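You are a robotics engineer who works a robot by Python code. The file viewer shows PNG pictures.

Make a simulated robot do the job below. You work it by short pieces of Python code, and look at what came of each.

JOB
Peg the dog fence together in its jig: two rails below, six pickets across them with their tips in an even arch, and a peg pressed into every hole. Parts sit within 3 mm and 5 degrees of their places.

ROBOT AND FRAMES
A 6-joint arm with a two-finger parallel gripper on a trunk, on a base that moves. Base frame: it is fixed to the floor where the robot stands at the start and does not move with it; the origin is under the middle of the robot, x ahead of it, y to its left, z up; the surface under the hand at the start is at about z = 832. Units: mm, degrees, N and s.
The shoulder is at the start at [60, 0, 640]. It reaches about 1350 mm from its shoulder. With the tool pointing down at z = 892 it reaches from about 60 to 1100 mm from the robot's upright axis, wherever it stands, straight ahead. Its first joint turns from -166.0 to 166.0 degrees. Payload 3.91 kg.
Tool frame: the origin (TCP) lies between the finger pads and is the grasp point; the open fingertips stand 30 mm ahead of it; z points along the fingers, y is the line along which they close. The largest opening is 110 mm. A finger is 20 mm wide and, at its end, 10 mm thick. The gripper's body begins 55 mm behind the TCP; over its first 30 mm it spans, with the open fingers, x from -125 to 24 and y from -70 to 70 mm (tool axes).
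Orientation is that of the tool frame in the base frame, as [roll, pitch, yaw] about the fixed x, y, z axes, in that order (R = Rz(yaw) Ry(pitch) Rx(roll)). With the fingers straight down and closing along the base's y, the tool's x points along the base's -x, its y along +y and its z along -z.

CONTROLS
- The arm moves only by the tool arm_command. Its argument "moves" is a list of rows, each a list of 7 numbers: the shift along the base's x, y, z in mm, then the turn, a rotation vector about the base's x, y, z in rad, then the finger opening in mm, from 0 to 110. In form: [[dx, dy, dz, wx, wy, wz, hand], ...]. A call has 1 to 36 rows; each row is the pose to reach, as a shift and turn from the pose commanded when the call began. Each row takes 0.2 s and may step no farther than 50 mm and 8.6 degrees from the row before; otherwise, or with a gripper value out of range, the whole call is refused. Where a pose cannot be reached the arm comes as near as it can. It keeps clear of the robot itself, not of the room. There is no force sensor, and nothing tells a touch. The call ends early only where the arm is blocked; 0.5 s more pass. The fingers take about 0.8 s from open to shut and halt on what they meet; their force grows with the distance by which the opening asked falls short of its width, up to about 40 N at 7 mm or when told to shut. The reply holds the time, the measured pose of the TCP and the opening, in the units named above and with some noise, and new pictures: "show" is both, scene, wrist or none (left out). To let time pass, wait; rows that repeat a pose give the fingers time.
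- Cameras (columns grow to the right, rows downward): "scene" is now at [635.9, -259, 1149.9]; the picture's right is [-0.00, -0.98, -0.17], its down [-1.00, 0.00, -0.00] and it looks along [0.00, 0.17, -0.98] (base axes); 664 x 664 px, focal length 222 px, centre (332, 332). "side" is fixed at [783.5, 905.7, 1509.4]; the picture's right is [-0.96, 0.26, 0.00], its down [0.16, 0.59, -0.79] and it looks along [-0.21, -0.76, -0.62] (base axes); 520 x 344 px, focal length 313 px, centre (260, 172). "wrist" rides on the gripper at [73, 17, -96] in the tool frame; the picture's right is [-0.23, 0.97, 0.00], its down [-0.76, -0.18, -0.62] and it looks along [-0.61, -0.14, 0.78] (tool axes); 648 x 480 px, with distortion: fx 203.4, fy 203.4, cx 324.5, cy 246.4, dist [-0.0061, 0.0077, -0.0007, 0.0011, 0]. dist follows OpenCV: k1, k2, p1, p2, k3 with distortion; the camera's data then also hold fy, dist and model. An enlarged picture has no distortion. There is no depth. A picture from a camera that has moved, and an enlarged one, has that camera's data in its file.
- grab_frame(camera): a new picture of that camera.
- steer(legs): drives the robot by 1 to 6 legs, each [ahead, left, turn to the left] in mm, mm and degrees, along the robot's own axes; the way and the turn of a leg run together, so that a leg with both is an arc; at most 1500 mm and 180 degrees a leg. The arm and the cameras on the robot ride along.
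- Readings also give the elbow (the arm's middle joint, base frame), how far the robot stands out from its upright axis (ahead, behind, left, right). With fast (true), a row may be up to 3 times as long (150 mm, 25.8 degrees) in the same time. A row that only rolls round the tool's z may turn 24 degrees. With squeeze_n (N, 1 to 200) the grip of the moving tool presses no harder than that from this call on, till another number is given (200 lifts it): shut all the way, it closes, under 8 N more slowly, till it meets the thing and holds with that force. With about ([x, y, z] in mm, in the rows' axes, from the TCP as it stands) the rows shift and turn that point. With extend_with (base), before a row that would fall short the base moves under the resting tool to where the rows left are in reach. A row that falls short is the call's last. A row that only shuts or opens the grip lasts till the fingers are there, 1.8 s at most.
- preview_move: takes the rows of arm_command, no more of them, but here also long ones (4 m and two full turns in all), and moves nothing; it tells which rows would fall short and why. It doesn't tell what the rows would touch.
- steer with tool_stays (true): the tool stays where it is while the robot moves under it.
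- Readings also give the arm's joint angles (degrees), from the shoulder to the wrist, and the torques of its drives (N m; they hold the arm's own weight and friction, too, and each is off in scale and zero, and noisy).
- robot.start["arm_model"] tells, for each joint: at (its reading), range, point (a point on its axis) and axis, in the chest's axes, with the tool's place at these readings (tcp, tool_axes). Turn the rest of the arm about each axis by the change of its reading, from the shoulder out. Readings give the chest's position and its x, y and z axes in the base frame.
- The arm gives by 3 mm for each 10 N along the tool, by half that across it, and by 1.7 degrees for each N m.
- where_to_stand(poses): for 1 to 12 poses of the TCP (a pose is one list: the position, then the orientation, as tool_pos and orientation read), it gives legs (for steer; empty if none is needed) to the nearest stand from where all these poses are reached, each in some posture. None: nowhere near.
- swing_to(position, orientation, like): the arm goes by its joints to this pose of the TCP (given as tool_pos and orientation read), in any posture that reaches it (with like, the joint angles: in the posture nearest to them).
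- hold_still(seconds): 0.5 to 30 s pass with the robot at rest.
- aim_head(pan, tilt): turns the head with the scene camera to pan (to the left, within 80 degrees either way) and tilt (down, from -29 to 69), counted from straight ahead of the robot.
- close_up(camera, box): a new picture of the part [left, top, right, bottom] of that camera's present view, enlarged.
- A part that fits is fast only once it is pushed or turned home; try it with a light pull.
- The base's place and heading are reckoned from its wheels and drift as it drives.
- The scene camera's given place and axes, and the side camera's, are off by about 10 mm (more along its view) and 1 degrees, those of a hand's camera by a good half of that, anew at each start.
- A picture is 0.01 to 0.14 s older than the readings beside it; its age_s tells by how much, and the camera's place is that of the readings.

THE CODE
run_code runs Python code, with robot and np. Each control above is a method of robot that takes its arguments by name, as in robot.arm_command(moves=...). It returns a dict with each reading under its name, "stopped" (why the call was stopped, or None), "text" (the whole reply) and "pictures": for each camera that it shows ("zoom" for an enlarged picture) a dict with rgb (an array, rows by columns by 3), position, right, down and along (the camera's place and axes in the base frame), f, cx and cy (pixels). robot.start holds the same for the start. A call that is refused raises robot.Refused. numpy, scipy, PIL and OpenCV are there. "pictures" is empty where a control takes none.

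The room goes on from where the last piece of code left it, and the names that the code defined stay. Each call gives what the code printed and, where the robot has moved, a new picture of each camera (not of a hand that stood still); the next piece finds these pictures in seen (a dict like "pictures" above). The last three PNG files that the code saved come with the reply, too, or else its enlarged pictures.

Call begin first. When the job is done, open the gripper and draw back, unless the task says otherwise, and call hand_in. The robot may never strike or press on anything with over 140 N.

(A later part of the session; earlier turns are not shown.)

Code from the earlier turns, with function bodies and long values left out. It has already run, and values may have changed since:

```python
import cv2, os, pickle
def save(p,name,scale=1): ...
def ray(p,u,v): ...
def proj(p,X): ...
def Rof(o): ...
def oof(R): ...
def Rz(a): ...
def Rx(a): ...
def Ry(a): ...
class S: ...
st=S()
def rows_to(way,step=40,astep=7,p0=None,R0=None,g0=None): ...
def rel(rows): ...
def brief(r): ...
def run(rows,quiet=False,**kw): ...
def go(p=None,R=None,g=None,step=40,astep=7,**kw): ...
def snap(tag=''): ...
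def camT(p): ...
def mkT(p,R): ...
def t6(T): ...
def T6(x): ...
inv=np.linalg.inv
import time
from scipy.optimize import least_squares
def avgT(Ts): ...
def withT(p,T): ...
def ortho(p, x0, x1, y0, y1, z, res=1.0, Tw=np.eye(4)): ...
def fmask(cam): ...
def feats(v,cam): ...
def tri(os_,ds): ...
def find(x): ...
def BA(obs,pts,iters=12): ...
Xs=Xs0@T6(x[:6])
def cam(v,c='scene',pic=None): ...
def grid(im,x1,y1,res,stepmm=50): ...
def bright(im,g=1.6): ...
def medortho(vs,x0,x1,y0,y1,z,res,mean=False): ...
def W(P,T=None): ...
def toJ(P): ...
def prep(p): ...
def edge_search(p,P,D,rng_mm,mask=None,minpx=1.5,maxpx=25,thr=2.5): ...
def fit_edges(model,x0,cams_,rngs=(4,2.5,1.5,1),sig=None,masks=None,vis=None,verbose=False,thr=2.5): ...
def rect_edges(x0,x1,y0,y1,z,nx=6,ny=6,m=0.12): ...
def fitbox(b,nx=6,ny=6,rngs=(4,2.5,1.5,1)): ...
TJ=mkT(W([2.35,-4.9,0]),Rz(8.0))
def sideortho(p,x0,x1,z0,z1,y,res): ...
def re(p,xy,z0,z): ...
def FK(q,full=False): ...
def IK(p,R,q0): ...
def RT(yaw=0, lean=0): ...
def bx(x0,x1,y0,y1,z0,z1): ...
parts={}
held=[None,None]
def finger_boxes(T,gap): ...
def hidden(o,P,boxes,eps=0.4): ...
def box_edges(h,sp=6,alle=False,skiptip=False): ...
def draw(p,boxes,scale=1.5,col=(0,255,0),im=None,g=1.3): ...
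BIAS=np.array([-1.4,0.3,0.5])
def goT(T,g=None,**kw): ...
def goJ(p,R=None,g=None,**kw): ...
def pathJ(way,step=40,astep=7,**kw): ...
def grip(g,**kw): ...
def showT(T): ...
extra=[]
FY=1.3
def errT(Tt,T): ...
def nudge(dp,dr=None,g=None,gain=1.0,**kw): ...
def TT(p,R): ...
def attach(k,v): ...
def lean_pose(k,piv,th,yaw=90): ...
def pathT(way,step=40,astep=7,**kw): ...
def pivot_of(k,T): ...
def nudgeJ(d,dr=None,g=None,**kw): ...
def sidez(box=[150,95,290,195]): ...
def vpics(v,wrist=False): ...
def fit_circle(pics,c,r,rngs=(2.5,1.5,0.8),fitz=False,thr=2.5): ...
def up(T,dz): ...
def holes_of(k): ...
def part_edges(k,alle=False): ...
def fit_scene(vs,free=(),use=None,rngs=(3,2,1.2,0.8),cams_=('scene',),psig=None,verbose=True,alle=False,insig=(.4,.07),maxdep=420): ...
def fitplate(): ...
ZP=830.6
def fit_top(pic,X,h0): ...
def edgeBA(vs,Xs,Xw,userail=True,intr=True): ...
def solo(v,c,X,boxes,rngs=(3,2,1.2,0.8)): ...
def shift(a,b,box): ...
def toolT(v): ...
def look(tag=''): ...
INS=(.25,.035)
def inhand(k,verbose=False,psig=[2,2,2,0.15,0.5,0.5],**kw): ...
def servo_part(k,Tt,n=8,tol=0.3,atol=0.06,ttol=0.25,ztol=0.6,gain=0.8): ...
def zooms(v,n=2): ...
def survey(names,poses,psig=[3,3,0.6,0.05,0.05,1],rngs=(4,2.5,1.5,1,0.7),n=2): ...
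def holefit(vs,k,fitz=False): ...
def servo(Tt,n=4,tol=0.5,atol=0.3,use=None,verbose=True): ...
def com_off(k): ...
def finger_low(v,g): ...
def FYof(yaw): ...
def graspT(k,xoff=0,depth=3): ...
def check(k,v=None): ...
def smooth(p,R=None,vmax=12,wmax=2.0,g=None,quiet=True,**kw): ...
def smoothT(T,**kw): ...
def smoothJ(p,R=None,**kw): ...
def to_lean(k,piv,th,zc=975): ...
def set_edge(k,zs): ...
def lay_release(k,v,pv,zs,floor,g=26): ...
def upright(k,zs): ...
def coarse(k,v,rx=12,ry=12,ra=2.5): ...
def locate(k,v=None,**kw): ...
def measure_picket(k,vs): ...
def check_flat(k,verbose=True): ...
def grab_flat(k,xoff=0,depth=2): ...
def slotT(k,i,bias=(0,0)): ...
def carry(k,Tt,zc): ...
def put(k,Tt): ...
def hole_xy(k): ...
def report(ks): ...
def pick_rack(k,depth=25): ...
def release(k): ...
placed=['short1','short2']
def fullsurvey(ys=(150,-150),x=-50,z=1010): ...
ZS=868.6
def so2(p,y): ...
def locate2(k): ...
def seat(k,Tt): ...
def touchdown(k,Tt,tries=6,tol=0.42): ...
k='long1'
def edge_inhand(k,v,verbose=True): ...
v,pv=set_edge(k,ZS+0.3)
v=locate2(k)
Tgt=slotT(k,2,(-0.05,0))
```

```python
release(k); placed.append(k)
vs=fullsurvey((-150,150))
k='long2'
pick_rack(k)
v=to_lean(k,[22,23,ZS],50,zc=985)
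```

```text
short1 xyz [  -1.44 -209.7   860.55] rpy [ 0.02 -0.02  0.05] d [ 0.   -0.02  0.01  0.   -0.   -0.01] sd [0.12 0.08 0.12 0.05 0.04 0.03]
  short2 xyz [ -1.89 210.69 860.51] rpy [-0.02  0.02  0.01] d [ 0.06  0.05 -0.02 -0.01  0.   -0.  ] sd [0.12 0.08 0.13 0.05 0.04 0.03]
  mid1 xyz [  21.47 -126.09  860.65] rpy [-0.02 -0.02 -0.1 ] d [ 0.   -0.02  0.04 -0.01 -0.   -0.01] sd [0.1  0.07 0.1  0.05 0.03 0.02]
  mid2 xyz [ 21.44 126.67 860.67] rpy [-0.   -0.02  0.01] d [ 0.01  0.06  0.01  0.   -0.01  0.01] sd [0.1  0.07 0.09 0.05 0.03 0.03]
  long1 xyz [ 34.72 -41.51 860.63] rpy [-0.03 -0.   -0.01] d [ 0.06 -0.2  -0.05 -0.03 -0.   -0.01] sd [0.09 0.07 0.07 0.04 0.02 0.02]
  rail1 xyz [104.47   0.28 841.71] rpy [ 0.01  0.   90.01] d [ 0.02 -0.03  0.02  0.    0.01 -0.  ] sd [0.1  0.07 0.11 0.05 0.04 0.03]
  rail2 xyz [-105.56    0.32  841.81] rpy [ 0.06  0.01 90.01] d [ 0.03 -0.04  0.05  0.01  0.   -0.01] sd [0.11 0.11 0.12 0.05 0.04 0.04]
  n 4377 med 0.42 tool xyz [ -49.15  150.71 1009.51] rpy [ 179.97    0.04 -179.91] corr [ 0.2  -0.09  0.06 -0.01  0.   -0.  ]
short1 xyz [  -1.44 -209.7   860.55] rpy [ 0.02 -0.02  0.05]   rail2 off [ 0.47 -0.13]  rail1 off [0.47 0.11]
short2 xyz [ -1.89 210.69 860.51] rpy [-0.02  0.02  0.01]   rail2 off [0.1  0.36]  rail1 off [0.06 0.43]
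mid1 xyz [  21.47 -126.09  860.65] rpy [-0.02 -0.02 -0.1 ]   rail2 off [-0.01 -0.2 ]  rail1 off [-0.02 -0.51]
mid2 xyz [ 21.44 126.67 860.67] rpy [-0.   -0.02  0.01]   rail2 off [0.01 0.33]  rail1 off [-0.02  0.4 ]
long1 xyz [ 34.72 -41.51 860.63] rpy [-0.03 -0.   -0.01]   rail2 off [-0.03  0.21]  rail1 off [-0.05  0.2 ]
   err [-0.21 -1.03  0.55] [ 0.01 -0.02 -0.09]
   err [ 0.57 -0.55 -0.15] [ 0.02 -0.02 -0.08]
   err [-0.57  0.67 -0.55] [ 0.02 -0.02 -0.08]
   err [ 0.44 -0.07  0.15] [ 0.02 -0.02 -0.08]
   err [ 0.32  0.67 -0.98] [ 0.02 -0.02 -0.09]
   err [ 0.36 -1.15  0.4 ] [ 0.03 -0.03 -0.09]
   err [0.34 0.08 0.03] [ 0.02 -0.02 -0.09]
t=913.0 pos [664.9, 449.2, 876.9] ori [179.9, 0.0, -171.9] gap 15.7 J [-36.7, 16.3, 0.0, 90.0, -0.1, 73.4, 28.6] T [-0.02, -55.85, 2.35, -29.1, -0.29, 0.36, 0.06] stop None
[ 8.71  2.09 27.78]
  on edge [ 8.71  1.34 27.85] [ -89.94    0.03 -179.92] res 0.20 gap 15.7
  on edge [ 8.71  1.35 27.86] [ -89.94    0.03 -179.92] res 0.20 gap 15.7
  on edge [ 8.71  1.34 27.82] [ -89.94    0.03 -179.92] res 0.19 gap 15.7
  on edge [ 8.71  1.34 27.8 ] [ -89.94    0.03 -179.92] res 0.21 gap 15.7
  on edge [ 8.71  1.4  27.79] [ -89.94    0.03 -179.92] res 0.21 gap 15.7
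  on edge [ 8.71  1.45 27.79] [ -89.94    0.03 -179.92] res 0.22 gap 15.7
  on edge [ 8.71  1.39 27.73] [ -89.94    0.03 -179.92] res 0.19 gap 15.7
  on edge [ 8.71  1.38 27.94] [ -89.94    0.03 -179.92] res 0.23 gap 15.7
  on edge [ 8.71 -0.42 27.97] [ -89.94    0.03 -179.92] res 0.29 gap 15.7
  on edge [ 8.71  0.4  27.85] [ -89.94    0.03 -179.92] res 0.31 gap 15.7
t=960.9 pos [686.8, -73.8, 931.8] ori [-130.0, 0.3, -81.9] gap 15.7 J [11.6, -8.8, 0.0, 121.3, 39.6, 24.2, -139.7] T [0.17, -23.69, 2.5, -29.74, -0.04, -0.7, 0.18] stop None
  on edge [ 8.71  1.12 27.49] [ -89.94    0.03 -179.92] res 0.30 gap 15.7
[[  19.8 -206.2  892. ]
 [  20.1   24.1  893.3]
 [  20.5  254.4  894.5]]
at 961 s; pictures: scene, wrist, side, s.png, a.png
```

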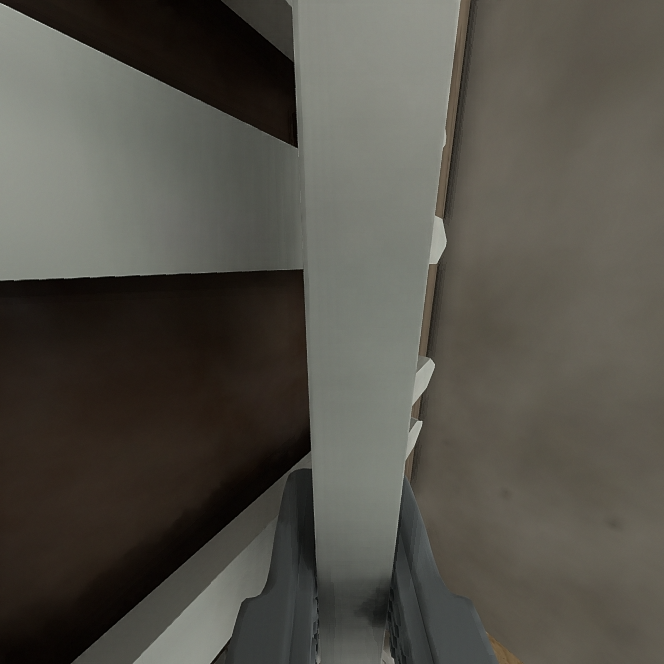

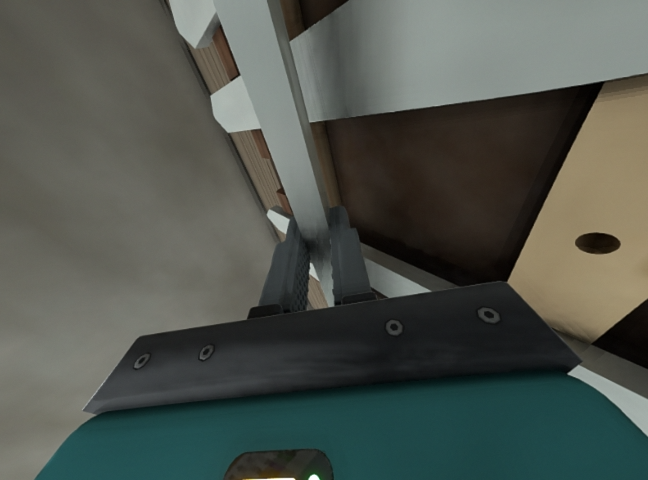

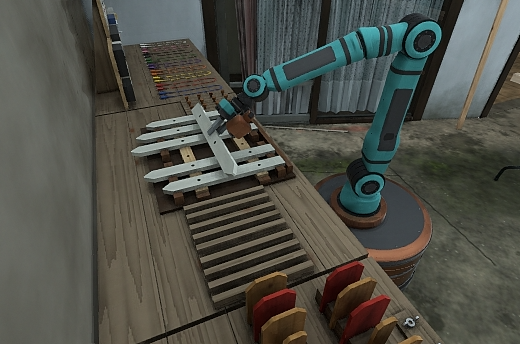

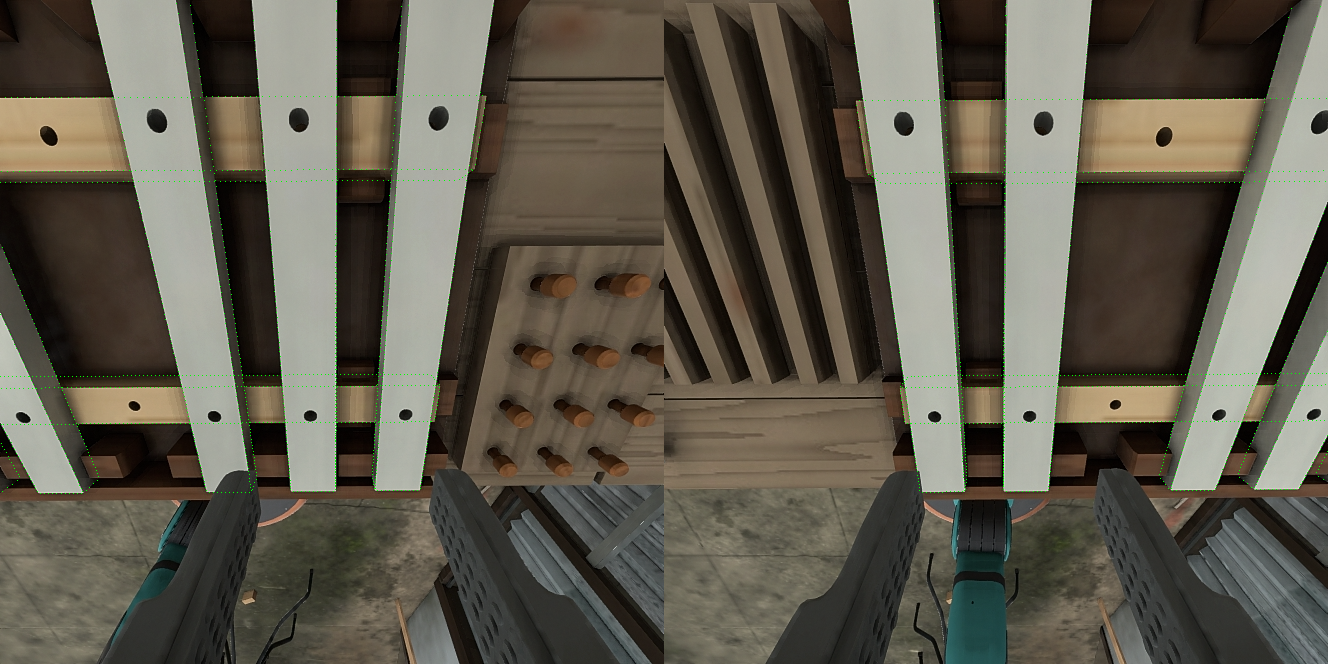

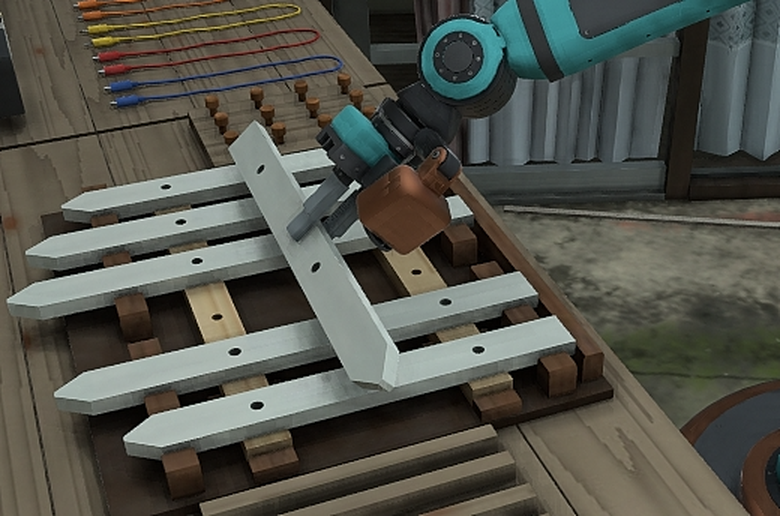

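```python
v,pv=set_edge(k,ZS+0.3)
lay_release(k,v,pv,ZS,ZP,g=30)
upright(k,ZS)
v=locate2(k)
grab_flat(k,9,depth=-6)
Tgt=slotT(k,3,(-0.05,0))
carry(k,Tgt,897)
seat(k,Tgt)
```

```text
on edge [ 8.71  1.12 27.49] [ -89.94    0.03 -179.92] res 0.30 gap 15.7
  on edge [ 8.71  1.07 27.61] [ -89.94    0.03 -179.92] res 0.27 gap 15.7
[[20.5, -206.7, 874.0], [20.8, 23.6, 873.4], [21.2, 253.9, 872.8]]
  on edge [ 8.71  1.07 27.61] [ -89.94    0.03 -179.92] res 0.28 gap 15.7
[[20.4, -206.8, 869.9], [20.7, 23.5, 869.3], [21.1, 253.8, 868.7]]
  slide -25.1 -8.8 finger corner over floor 38.6
t=973.3 pos [655.0, -79.5, 899.0] ori [-130.1, -0.1, -82.1] gap 29.6 J [12.9, -10.6, 0.0, 126.6, 45.8, 22.3, -147.5] T [0.19, -19.16, 2.77, -27.89, 0.02, -0.25, 0.11] stop None
  coarse [729.2  -1.    1.    0. ] xyz [ -2.78  24.47 876.6 ] rpy [ 0.    0.   89.91]
  long2 xyz [ -3.58  25.6  876.64] rpy [-0.   -0.02 89.91] d [ 1.13  0.8   0.04 -0.   -0.02  0.  ] sd [0.19 0.05 0.19 0.05 0.04 0.02]
  n 3353 med 0.45 tool xyz [  -4.21   79.29 1050.31] rpy [-179.84   -0.07  -89.94] corr [-0.08  0.55  0.04 -0.02 -0.01  0.01]
   hole long2 [  -3.8  -114.7   884.59] [  -3.8  -114.7     5.8   884.59] 4 0.00
   hole long2 [ -3.47  95.3  884.66] [ -3.43  95.25   5.69 884.66] 62 0.36
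  halfwidth 22.53 foot -230.17 tip 257.53 shoulder 229.60 tiphalf 2.97 length 487.7 450 0.38173257451893994
   err [ 2.02 -0.15  0.06] [ 0.06  0.18 -0.17]
   err [0.1  0.2  0.23] [ 0.05  0.18 -0.16]
   err [ 0.02 -0.11 -1.41] [ 0.05  0.17 -0.16]
   err [-0.56 -0.27 -0.14] [ 0.05  0.17 -0.16]
   err [-0.57 -0.28 -0.17] [ 0.05  0.17 -0.16]
   err [0.58 0.08 0.06] [ 0.05  0.17 -0.16]
  long2 xyz [ -4.37  25.22 876.45] rpy [-0.01 -0.02 89.97] d [-0.38  0.8  -0.18 -0.01 -0.    0.06] sd [0.16 0.16 0.13 0.1  0.08 0.11]
  n 241 med 0.24 tool xyz [ -5.08  34.04 892.56] rpy [-179.94   -0.04  -89.95] corr [-0.15  0.55  0.04 -0.02 -0.01  0.01]
  in hand [ 8.82 -0.68 16.12] [-179.96    0.07 -179.91] 44.6
  in hand [ 8.81 -0.67 16.12] [-179.98    0.07 -179.91] 44.6
  in hand [10.    1.18 16.07] [-179.98    0.01 -179.89] 44.6
  in hand [10.01  1.2  16.06] [-179.98    0.03 -179.88] 44.6
   err [ 0.79 -0.32  0.08] [-0.15 -0.23 -0.07] | hand [10.01  1.17 16.06] [-179.99    0.04 -179.89]
   err [0.04 0.04 0.93] [-0.17  0.23 -0.08] | hand [10.02  1.17 16.07] [-180.      0.04 -179.89]
   err [-0.08  0.36  0.22] [-0.16  0.24 -0.09] | hand [10.01  1.17 16.06] [ 180.      0.03 -179.89]
  down xyz [ 34.69  41.99 861.05] rpy [ 0.16 -0.2   0.04] worst 0.41
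at 1014 s; pictures: scene, wrist, side, a.png, b.png
```

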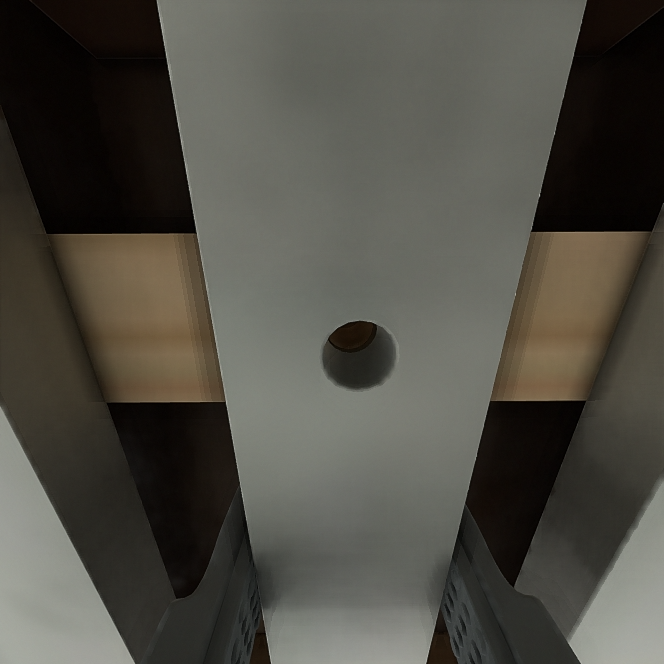

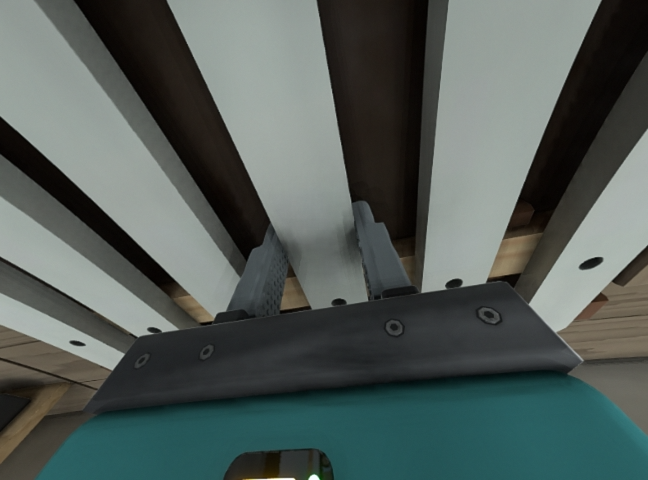

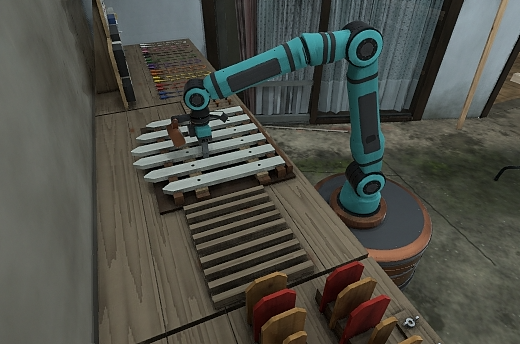

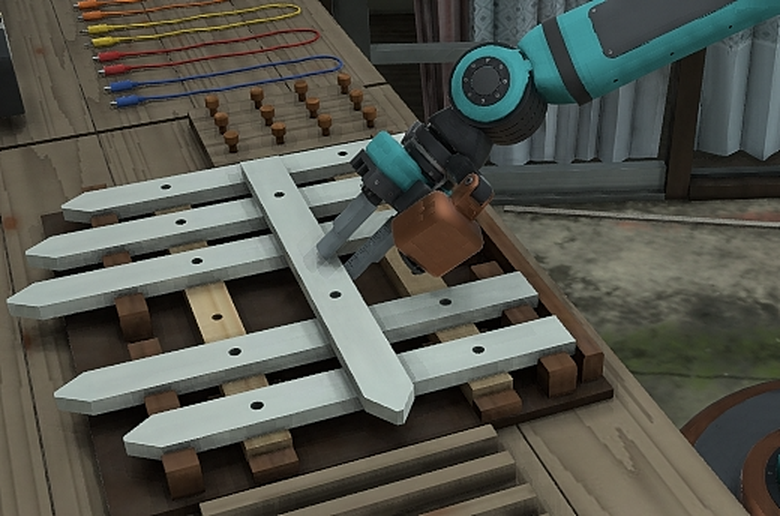

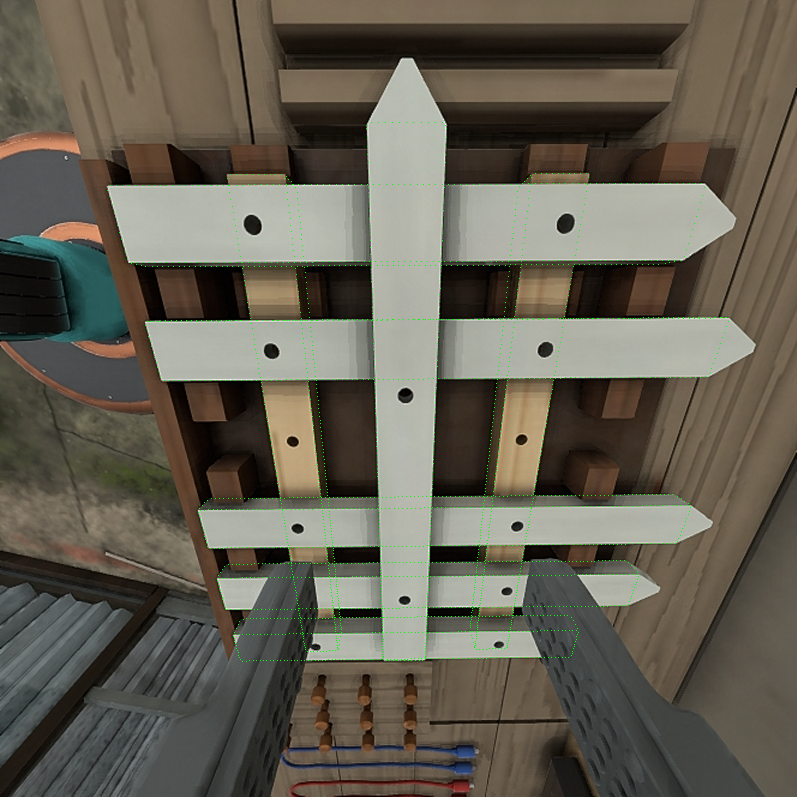

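```python
release(k); placed.append(k)
vs=fullsurvey((150,-150))
goJ([90,0,1120],RT(0),40,quiet=True); v=look(); fit_scene([v],insig=INS)
save(grid(ortho(cam(v),-230,330,-300,300,ZS,0.6,TJ),330,300,0.6),'a.png')
pv_=[]
for p,R in[([-80,-300,960],RT(0)),([-150,-420,960],RT(0)),([-20,-370,950],RT(0)),([-80,-380,950],RT(90)),([-80,-370,960],RT(0))]:
    goJ(p,R,quiet=True); v=zooms(look(),3); fit_scene([v],insig=INS); pv_.append(v)
save(grid(bright(ortho(cam(v),-210,50,-470,-270,870,0.25,TJ)),50,-270,0.25,10),'b.png')
```

```text
short1 xyz [  -1.42 -209.74  860.55] rpy [ 0.02 -0.02  0.05] d [ 0.01 -0.04 -0.01  0.   -0.   -0.  ] sd [0.12 0.09 0.12 0.05 0.04 0.03]
  short2 xyz [ -1.9  210.71 860.5 ] rpy [-0.03  0.02  0.01] d [-0.01  0.02 -0.01 -0.01  0.01  0.  ] sd [0.12 0.08 0.13 0.05 0.04 0.03]
  mid1 xyz [  21.47 -126.13  860.63] rpy [-0.02 -0.02 -0.1 ] d [ 0.   -0.04 -0.01 -0.01 -0.    0.  ] sd [0.1  0.07 0.1  0.05 0.03 0.02]
  mid2 xyz [ 21.43 126.68 860.67] rpy [ 0.   -0.01  0.01] d [-0.01  0.01 -0.01  0.    0.   -0.  ] sd [0.1  0.07 0.09 0.05 0.03 0.03]
  long1 xyz [ 34.72 -41.53 860.62] rpy [-0.04 -0.   -0.02] d [-0.   -0.02 -0.01 -0.02  0.   -0.  ] sd [0.09 0.07 0.07 0.04 0.02 0.02]
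  long2 xyz [ 34.76  42.18 860.62] rpy [-0.01  0.    0.11] d [ 0.07  0.19 -0.06 -0.01  0.    0.06] sd [0.09 0.07 0.07 0.04 0.02 0.02]
  rail1 xyz [104.4    0.28 841.83] rpy [ 0.01  0.   90.01] d [0.   0.07 0.12 0.   0.   0.  ] sd [0.15 0.09 0.16 0.05 0.05 0.03]
  rail2 xyz [-105.5     0.34  841.94] rpy [ 0.07  0.01 90.02] d [ 0.02 -0.06  0.13  0.01  0.    0.01] sd [0.17 0.15 0.18 0.05 0.05 0.05]
  n 4666 med 0.40 tool xyz [ -49.99 -150.7  1008.54] rpy [ 179.97    0.03 -179.86] corr [ 0.11 -0.23  0.05 -0.01 -0.    0.  ]
short1 xyz [  -1.42 -209.74  860.55] rpy [ 0.02 -0.02  0.05]   rail2 off [ 0.39 -0.18]  rail1 off [0.54 0.07]
short2 xyz [ -1.9  210.71 860.5 ] rpy [-0.03  0.02  0.01]   rail2 off [0.05 0.35]  rail1 off [0.13 0.45]
mid1 xyz [  21.47 -126.13  860.63] rpy [-0.02 -0.02 -0.1 ]   rail2 off [-0.09 -0.26]  rail1 off [ 0.04 -0.55]
mid2 xyz [ 21.43 126.68 860.67] rpy [ 0.   -0.01  0.01]   rail2 off [-0.05  0.32]  rail1 off [0.04 0.41]
long1 xyz [ 34.72 -41.53 860.62] rpy [-0.04 -0.   -0.02]   rail2 off [-0.11  0.17]  rail1 off [0.01 0.17]
long2 xyz [ 34.76  42.18 860.62] rpy [-0.01  0.    0.11]   rail2 off [-0.04 -0.43]  rail1 off [0.06 0.03]
  n 1831 med 0.56 tool xyz [  89.93    1.11 1120.06] rpy [ 179.95   -0.02 -179.85] corr [ 0.02 -0.03  0.11  0.   -0.    0.  ]
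  n 805 med 0.56 tool xyz [ -81.08 -299.1   959.91] rpy [ 179.9    -0.01 -179.84] corr [ 0.05 -0.44  0.14 -0.02 -0.01 -0.01]
  n 193 med 0.62 tool xyz [-149.82 -419.09  958.96] rpy [ 179.92   -0.02 -179.84] corr [-0.01 -0.22  0.1   0.01  0.   -0.  ]
  n 588 med 0.70 tool xyz [ -20.42 -369.65  949.18] rpy [ 179.93   -0.02 -179.82] corr [ 0.04 -0.34  0.19  0.01 -0.01 -0.02]
  n 216 med 0.62 tool xyz [ -80.7  -380.31  949.79] rpy [-179.91    0.25  -90.02] corr [ 0.33  0.38  0.07 -0.02  0.01 -0.03]
  n 531 med 0.69 tool xyz [ -80.25 -369.72  959.82] rpy [ 179.79   -0.14 -179.93] corr [ 0.01 -0.32  0.2   0.   -0.   -0.01]
at 1039 s; pictures: scene, wrist, side, s.png, a.png, b.png
```

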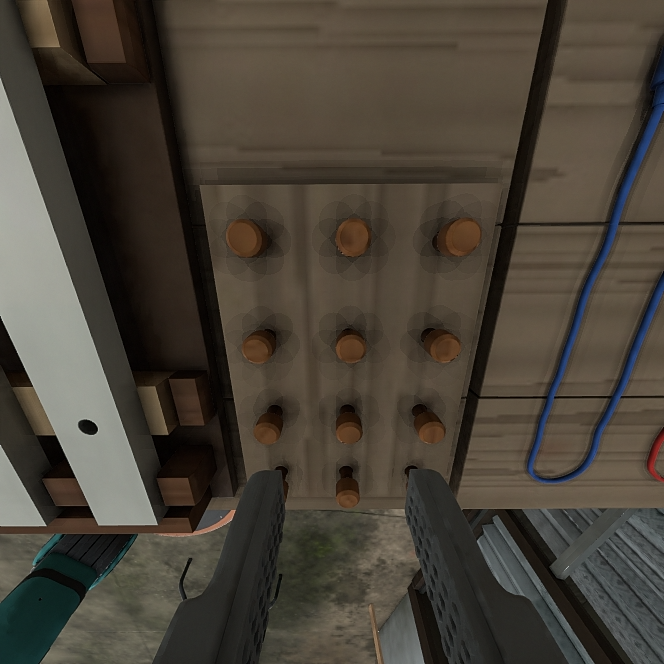

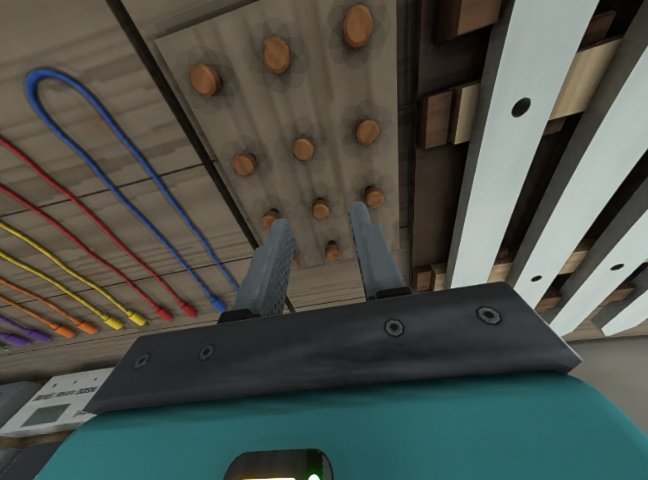

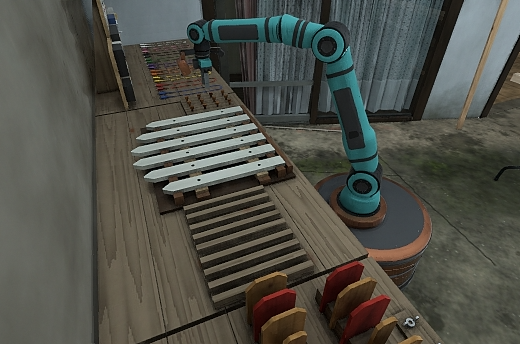

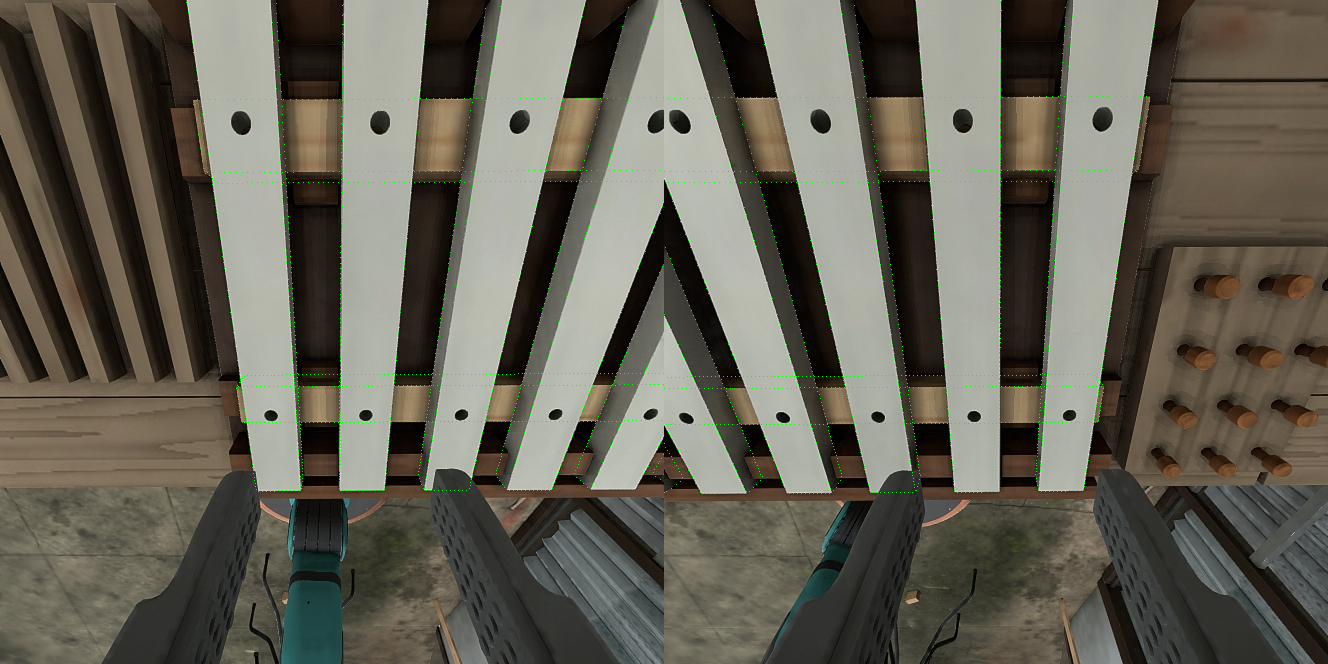

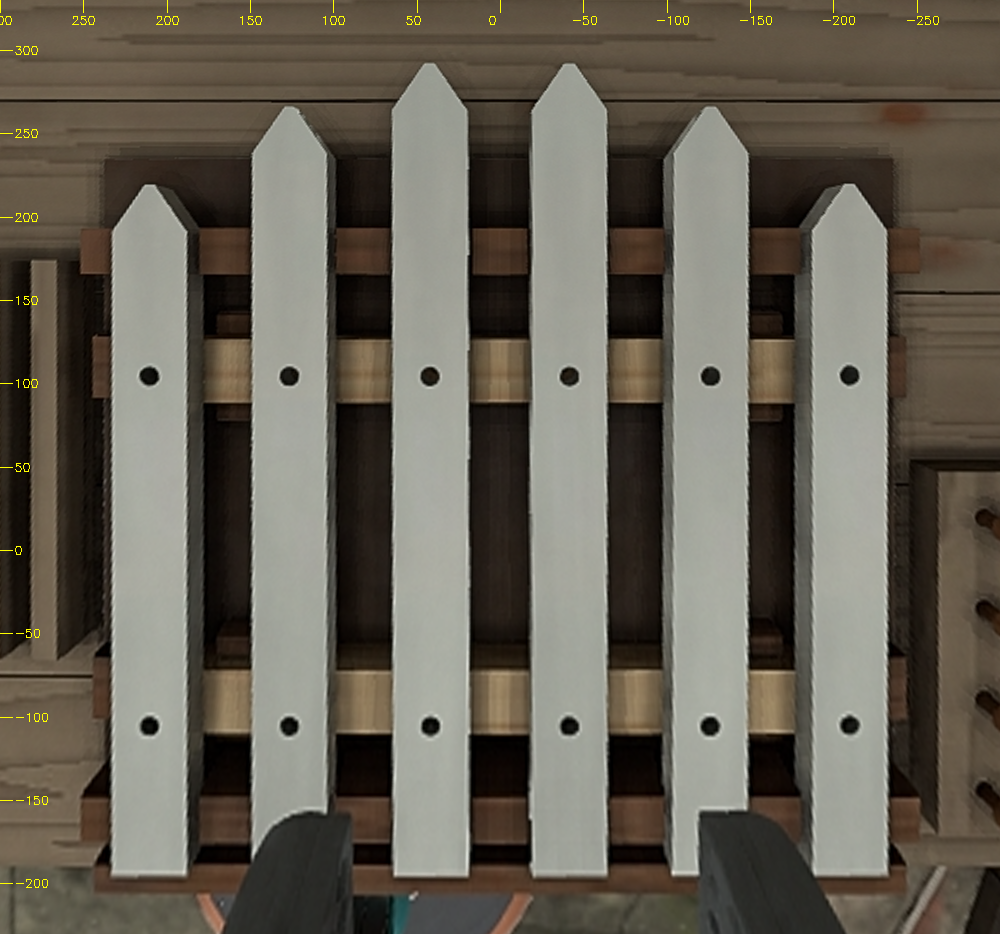

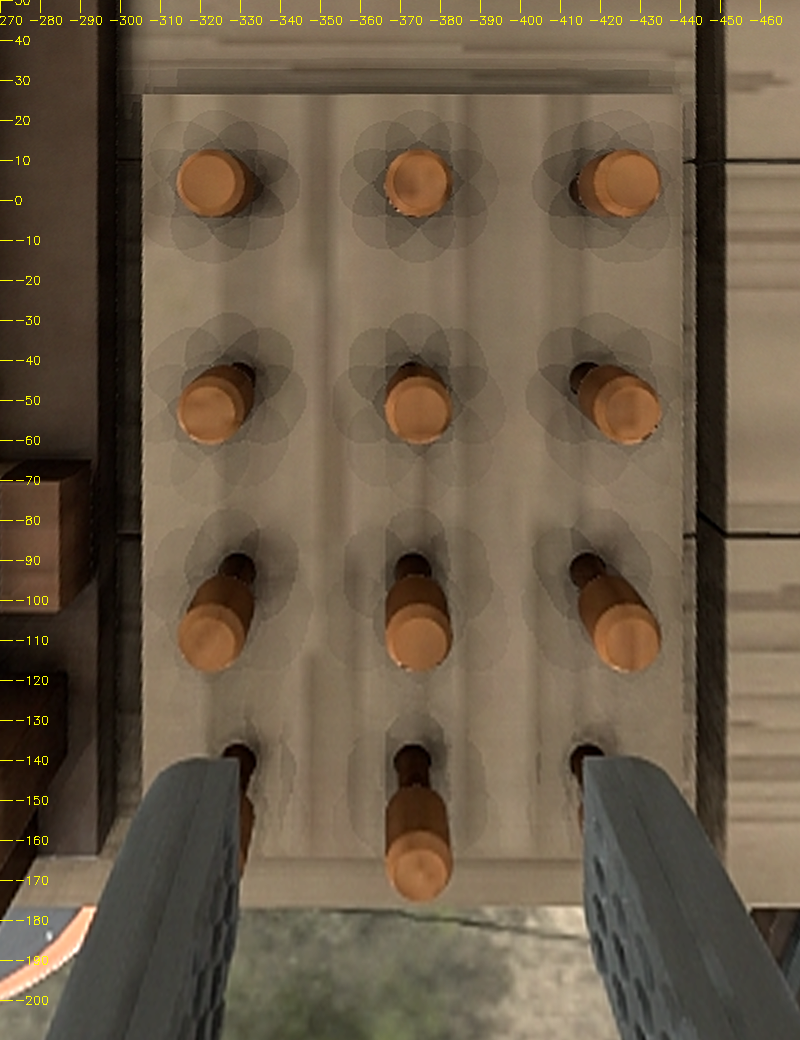

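```python
allp=[p for v in pv_ for p in vpics(v)]
def pics_near(c,vs,maxd=200):
    out=[]
    for v in vs:
        for p in vpics(v)[1:] or vpics(v):
            u=proj(p,W(c))[0]
            if 10<u[0]<654 and 10<u[1]<654 and np.linalg.norm(p['position']-W(c))<maxd and not hidden(p['position'],W([c]),finger_boxes(v['T'],v['gap']),-3)[0]: out.append(p)
    return out
p=cam(pv_[-1])
for z in(870,873,876,879):
    c=re(p,(-52.5,-374.5),870,z); o=fit_circle(pics_near(c,pv_),c,8.3,rngs=(1.5,1,0.6),fitz=True); print(z,o)
# side-on view of one peg
def vert(p,c,res=0.06):
    c=np.array(c,float); d=toJ(p['position'])-c; d[2]=0; d/=np.linalg.norm(d); e=np.array([-d[1],d[0],0])
    ss=np.arange(-14,14,res); zs=np.arange(890,825,-res); Z,Sg=np.meshgrid(zs,ss,indexing='ij')
    P=c[None,:]*[1,1,0]+Sg.ravel()[:,None]*e+Z.ravel()[:,None]*np.array([0,0,1.])
    uv=(proj(p,W(P))-0.5).reshape(Z.shape+(2,)).astype(np.float32); im=bright(cv2.remap(p['rgb'],uv[...,0],uv[...,1],cv2.INTER_CUBIC),2)
    for z in range(830,890,5): r=int((890-z)/res); cv2.line(im,(0,r),(20,r),(255,255,0),1); cv2.putText(im,str(z),(22,r+4),0,0.45,(255,255,0),1)
    for s in range(-10,11,1): q=int((s+14)/res); cv2.line(im,(q,0),(q,20 if s%5==0 else 10),(255,255,0),1)
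    return im
print([ (i,toJ(p['position']).round()) for i,p in enumerate(pics_near(o[0][[0,1,3]],pv_))])
```

```text
870 (array([ -52.969, -374.808,    8.54 ,  868.689]), 129, np.float64(1.0514764307706246))
873 (array([ -52.031, -374.593,    8.406,  871.032]), 112, np.float64(0.6424047204839041))
876 (array([ -51.188, -374.398,    8.26 ,  873.089]), 99, np.float64(0.7423320865020877))
879 (array([ -49.453, -374.021,    7.911,  877.293]), 61, np.float64(0.3101405284494645))
[(0, array([  -7., -293.,  984.])), (1, array([ -76., -413.,  983.])), (2, array([  54., -364.,  974.])), (3, array([ -86., -306.,  975.])), (4, array([  -6., -364.,  984.]))]
at 1039 s; pictures: none, as the robot has not moved
```

```python
def crop(p,c,half=18,n=330,g=1.8):
    u=proj(p,W(c))[0]; s=half*p['f']/((W(c)-p['position'])@p['along'])
    M_=np.array([[2*s/n,0,u[0]-s-0.5+s/n],[0,2*s/n,u[1]-s-0.5+s/n]]); im=cv2.warpAffine(p['rgb'],M_,(n,n),flags=cv2.INTER_CUBIC|cv2.WARP_INVERSE_MAP)
    q=dict(p);q['rgb']=im;q['f']=p['f']*n/(2*s);q['cx']=(p['cx']-u[0]+s)*n/(2*s);q['cy']=(p['cy']-u[1]+s)*n/(2*s);q.pop('sm',None); return q
L=[]
for c in([-50,-374,863],[4,-322,863]):
    row=[crop(p,c,24) for p in pics_near(c,pv_)][:4]; L.append(row)
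def segpeg(im):
    f=cv2.GaussianBlur(im.astype(np.float32),(0,0),1.0); return (f[...,0]-f[...,2])/(f.sum(2)+12)
save(np.vstack([np.hstack([bright(q['rgb'],1.8) for q in row]) for row in L]+[np.hstack([cv2.cvtColor(np.clip(segpeg(q['rgb'])*600,0,255).astype(np.uint8),cv2.COLOR_GRAY2RGB) for q in L[0]])]),'a.png')
```

```text
at 1039 s; pictures: a.png
```

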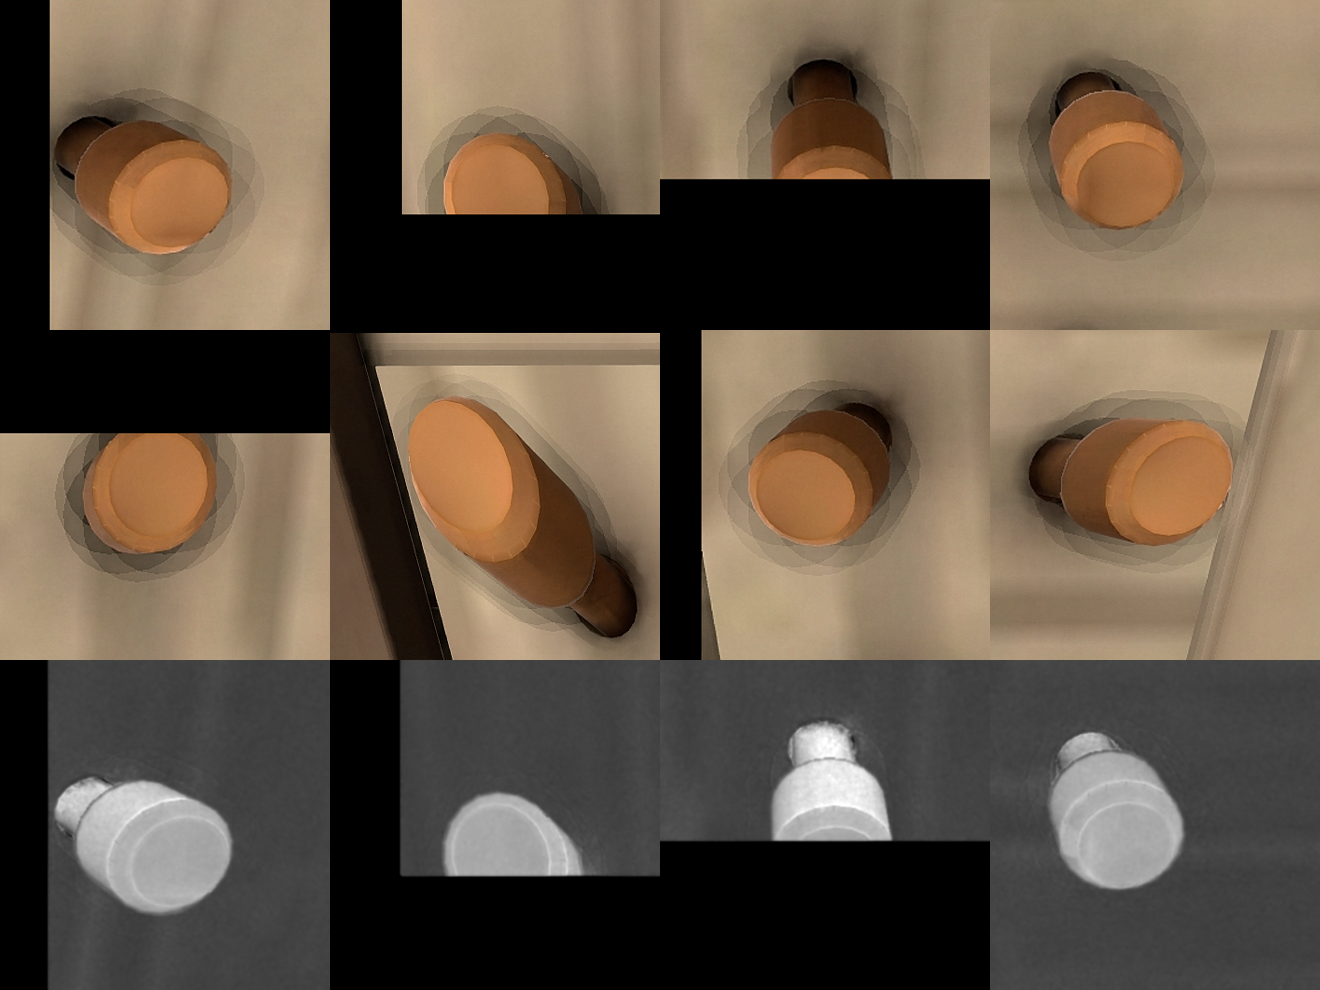

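```python
AN=np.linspace(0,2*np.pi,48,endpoint=False); UC=np.stack([np.cos(AN),np.sin(AN),0*AN],1); ND=np.stack([np.cos(np.linspace(0,2*np.pi,90,endpoint=False)),np.sin(np.linspace(0,2*np.pi,90,endpoint=False))],1)
def ring(T,r,z): return W(UC*r+[0,0,z],T)
def hulld(q,uv): return ((q@ND.T)-(uv@ND.T).max(0)).max(1)
def pegd(p,q,T,G,Ls,tip=None):
    # T: peg frame (origin at the top, z up); G: r1,R,chamfer,head height,shank radius
    r1,R,c,H,rs=G
    d1=hulld(q,proj(p,np.vstack([ring(T,r1,0),ring(T,R,-c),ring(T,R,-H)])))
    rr=[ring(T,rs,-H),ring(T,rs,-Ls)] if tip is None else [ring(T,rs,-H),ring(T,rs,-Ls+tip[1]),ring(T,tip[0],-Ls)]
    return np.minimum(d1,hulld(q,proj(p,np.vstack(rr)))),d1
def contour(p,thr=0.19,sig=1.0):
    key='ct%.2f'%thr
    im=p['rgb']; s=segpeg(im); m=(s>thr).astype(np.uint8); cs,_=cv2.findContours(m,cv2.RETR_EXTERNAL,cv2.CHAIN_APPROX_NONE)
    cs=[c[:,0,:] for c in cs if len(c)>40]
    if not cs: return np.zeros((0,2))
    q=np.vstack(cs); H,Wd=s.shape; q=q[(q[:,0]>3)&(q[:,1]>3)&(q[:,0]<Wd-4)&(q[:,1]<H-4)]
    gy,gx=np.gradient(s); g=np.stack([gx[q[:,1],q[:,0]],gy[q[:,1],q[:,0]]],1); n2=(g**2).sum(1)+1e-6
    return q+0.5+np.clip(-(s[q[:,1],q[:,0]]-thr)[:,None]*g/n2[:,None],-1,1)
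pegs0=[(x,y) for x in(4.5,-52.5,-109.5,-167) for y in(-322.5,-374.5,-427)]
G0=np.array([6.3,8.4,2,16,4.9]); ztop=872.5; zblk=841
pc=cam(pv_[-1]); data=[]
CT={}
for v in pv_:
    for p in vpics(v)[1:]: data.append((p,contour(p)[::4],v))
def fitpeg(c,G,zblk,free=True):
    x=np.r_[c,G,zblk]
    for rg in(3,1.5,0.8):
        use=[]
        for p,q,v in data:
            X=W(x[:3]-[0,0,8]); dep=(X-p['position'])@p['along']
            if dep<20 or np.linalg.norm(X-p['position'])>190 or hidden(p['position'],X[None],finger_boxes(v['T'],v['gap']),-6)[0] or len(q)==0: continue
            u=proj(p,X)[0]; s=p['f']/dep; q=q[np.linalg.norm(q-u,axis=1)<35*s]
            if len(q)<5: continue
            d,d1=pegd(p,q,TJ@mkT(x[:3],np.eye(3)),x[3:8],x[2]-x[8]); q=q[np.abs(d)/s<rg]
            if len(q)>5: use.append((p,q,s))
        def f(y):
            z=y if free else np.r_[y,x[3:]]
            return np.concatenate([pegd(p,q,TJ@mkT(z[:3],np.eye(3)),z[3:8],z[2]-z[8])[0]/s for p,q,s in use])
        so=least_squares(f,x if free else x[:3],loss='cauchy',f_scale=0.25,max_nfev=12); x=so.x if free else np.r_[so.x,x[3:]]
    return x,len(use),np.median(np.abs(so.fun))
t0=time.time(); out=[]
for xy in pegs0:
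    o=fitpeg(re(pc,xy,870,ztop),G0,zblk); out.append(o[0]); print(o[0].round(2),o[1],'%.2f'%o[2])
print(np.median(out,0),time.time()-t0)
```

```text
[   5.02 -320.38  874.95    2.06    8.89   11.37   20.79    5.74  840.67] 7 0.10
[   5.06 -375.28  865.7     7.28    8.91    2.11   11.52    4.78  838.79] 8 0.10
[   5.11 -430.23  865.63    7.04    8.86    2.01   11.73    5.09  839.26] 8 0.08
[ -54.9  -320.39  874.25    2.7     8.89   10.58   20.05    5.7   840.71] 5 0.08
[ -54.91 -375.28  866.18    6.55    8.89    2.48   12.25    5.27  840.04] 7 0.09
[ -54.88 -430.26  868.16    4.36    8.87    4.38   13.92    5.51  840.58] 6 0.09
[-109.15 -322.71  870.18    8.44    7.96   -0.02   15.33   -5.04  846.13] 4 0.10
[-114.78 -375.24  863.85   -8.94    8.76   -0.23   10.13    5.22  840.15] 5 0.07
[-114.84 -430.19  869.32    5.09    8.85    5.3    15.35    5.53  840.55] 3 0.07
[-162.44 -325.15  877.98    4.17   13.2    10.17   10.2     3.44  836.27] 2 0.24
[-171.81 -374.7   845.92    5.71    6.96  -21.98    0.27   -0.93  841.15] 2 0.19
[-174.68 -430.12  867.72    4.43    8.79    3.59   13.51    5.71  841.21] 1 0.05
[ -82.029 -375.256  867.938    4.758    8.864    3.036   12.885    5.241  840.566] 4.521644115447998
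at 1039 s; pictures: none, as the robot has not moved
```

```python
PG=np.array([6.95,8.88,2.0,11.8,5.0])
pegs=[]
for x in(5.1,-54.9,-114.9,-174.9):
    for y in(-320.3,-375.3,-430.25):
        o=fitpeg([x,y,865.6],PG,839.3,free=False); pegs.append(o[0][:3]); print(o[0][:3].round(2),o[1],'%.2f'%o[2])
pegs=np.array(pegs)
extra[:]=[bx(-205,35,-458,-292,818,839)]
def pegview(v,Tp,half=34,zc=-21):
    # enlarged picture centred on a peg whose pose in the tool frame is Tp
    p=withT(v['scene'],Xs); X=W([0,0,zc],Tp); u=proj(p,X)[0]; s=max(56,half*p['f']/((X-p['position'])@p['along']))
    u=np.clip(u,s,664-s); z=robot.close_up(camera='scene',box=[int(u[0]-s),int(u[1]-s),int(u[0]-s)+int(2*s),int(u[1]-s)+int(2*s)])['pictures']['zoom']; return withT(z,Xs)
def peg_grab(i,below=7):
    c=pegs[i]; G=TT([c[0]-FX,c[1]-FY,c[2]-12-below+30],RT(0))
    pathT([(up(G,75),30),(up(G,30),30)],step=30,astep=6,quiet=True)
    servo(up(G,30),n=2,tol=0.8,verbose=False)
    nudge([0,0,-29],step=7,quiet=True)
    v=servo(G,n=3,tol=0.55)
    return G
FX=0
G=peg_grab(0)
v=look(); fit_scene([v],insig=INS); Tp=inv(v['T'])@TJ@mkT(pegs[0],np.eye(3)); print(Tp[:3,3]); a=pegview(v,Tp)
grip(0); robot.hold_still(seconds=0.5); v=look(); b=pegview(v,Tp)
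for dz in(3,5,12):
    smooth(st.p+[0,0,dz],vmax=2.5); v=look(); print(v['gap'],showT(v['T0']),toJ(st.p+BIAS).round(2),v['tq'])
c=pegview(v,Tp)
save(np.hstack([bright(q['rgb'],1.5) for q in(a,b,c)]),'a.png',0.7); save(bright(c['rgb'],1.7),'b.png',1.5)
```

```text
[   5.03 -320.36  865.78] 7 0.12
[   5.06 -375.28  865.72] 8 0.12
[   5.1  -430.22  865.64] 8 0.09
[ -54.9  -320.37  865.8 ] 5 0.10
[ -54.9  -375.29  865.72] 7 0.09
[ -54.87 -430.28  865.83] 6 0.11
[-114.88 -320.39  865.84] 5 0.10
[-114.81 -375.24  865.87] 5 0.10
[-114.94 -430.25  865.66] 3 0.09
[-174.7  -320.49  866.01] 2 0.10
[-174.66 -375.35  866.06] 2 0.09
[-175.12 -430.19  865.53] 1 0.07
   err [ 0.16 -0.1  -1.43] [ 0.1  -0.29 -0.06]
   err [ 0.54 -0.08 -0.73] [0.04 0.17 0.44]
   err [-0.31 -0.12 -0.  ] [-0.03  0.12 -0.06]
  n 22 med 0.56 tool xyz [   5.32 -321.55  876.77] rpy [ 179.97    0.12 -179.94] corr [-0.03 -0.16  0.2   0.01 -0.    0.  ]
[ 0.304  1.184 10.987]
t=1048.3 pos [751.5, -423.1, 876.5] ori [180.0, 0.2, -172.0] gap 16.2 J [31.5, 21.9, 0.0, 82.0, 0.3, 75.8, -39.6] T [0.55, -60.83, 2.04, -27.76, -0.43, 0.17, 0.08] stop None
16.2 xyz [   4.82 -322.31  879.04] rpy [ 179.9     0.06 -179.94] [   5.09 -322.2   879.74] [-0.33, -63.14, 2.59, -28.36, -0.33, 0.17, 0.12]
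16.2 xyz [   5.43 -322.3   884.84] rpy [ 179.9     0.07 -179.94] [   5.09 -322.2   884.74] [-0.32, -62.96, 2.1, -28.36, -0.33, 0.18, 0.09]
16.2 xyz [   5.25 -322.17  896.84] rpy [ 179.9     0.06 -179.94] [   5.09 -322.2   896.74] [0.28, -63.31, 2.52, -28.15, -0.27, 0.23, 0.05]
at 1054 s; pictures: scene, wrist, side, a.png, b.png
```

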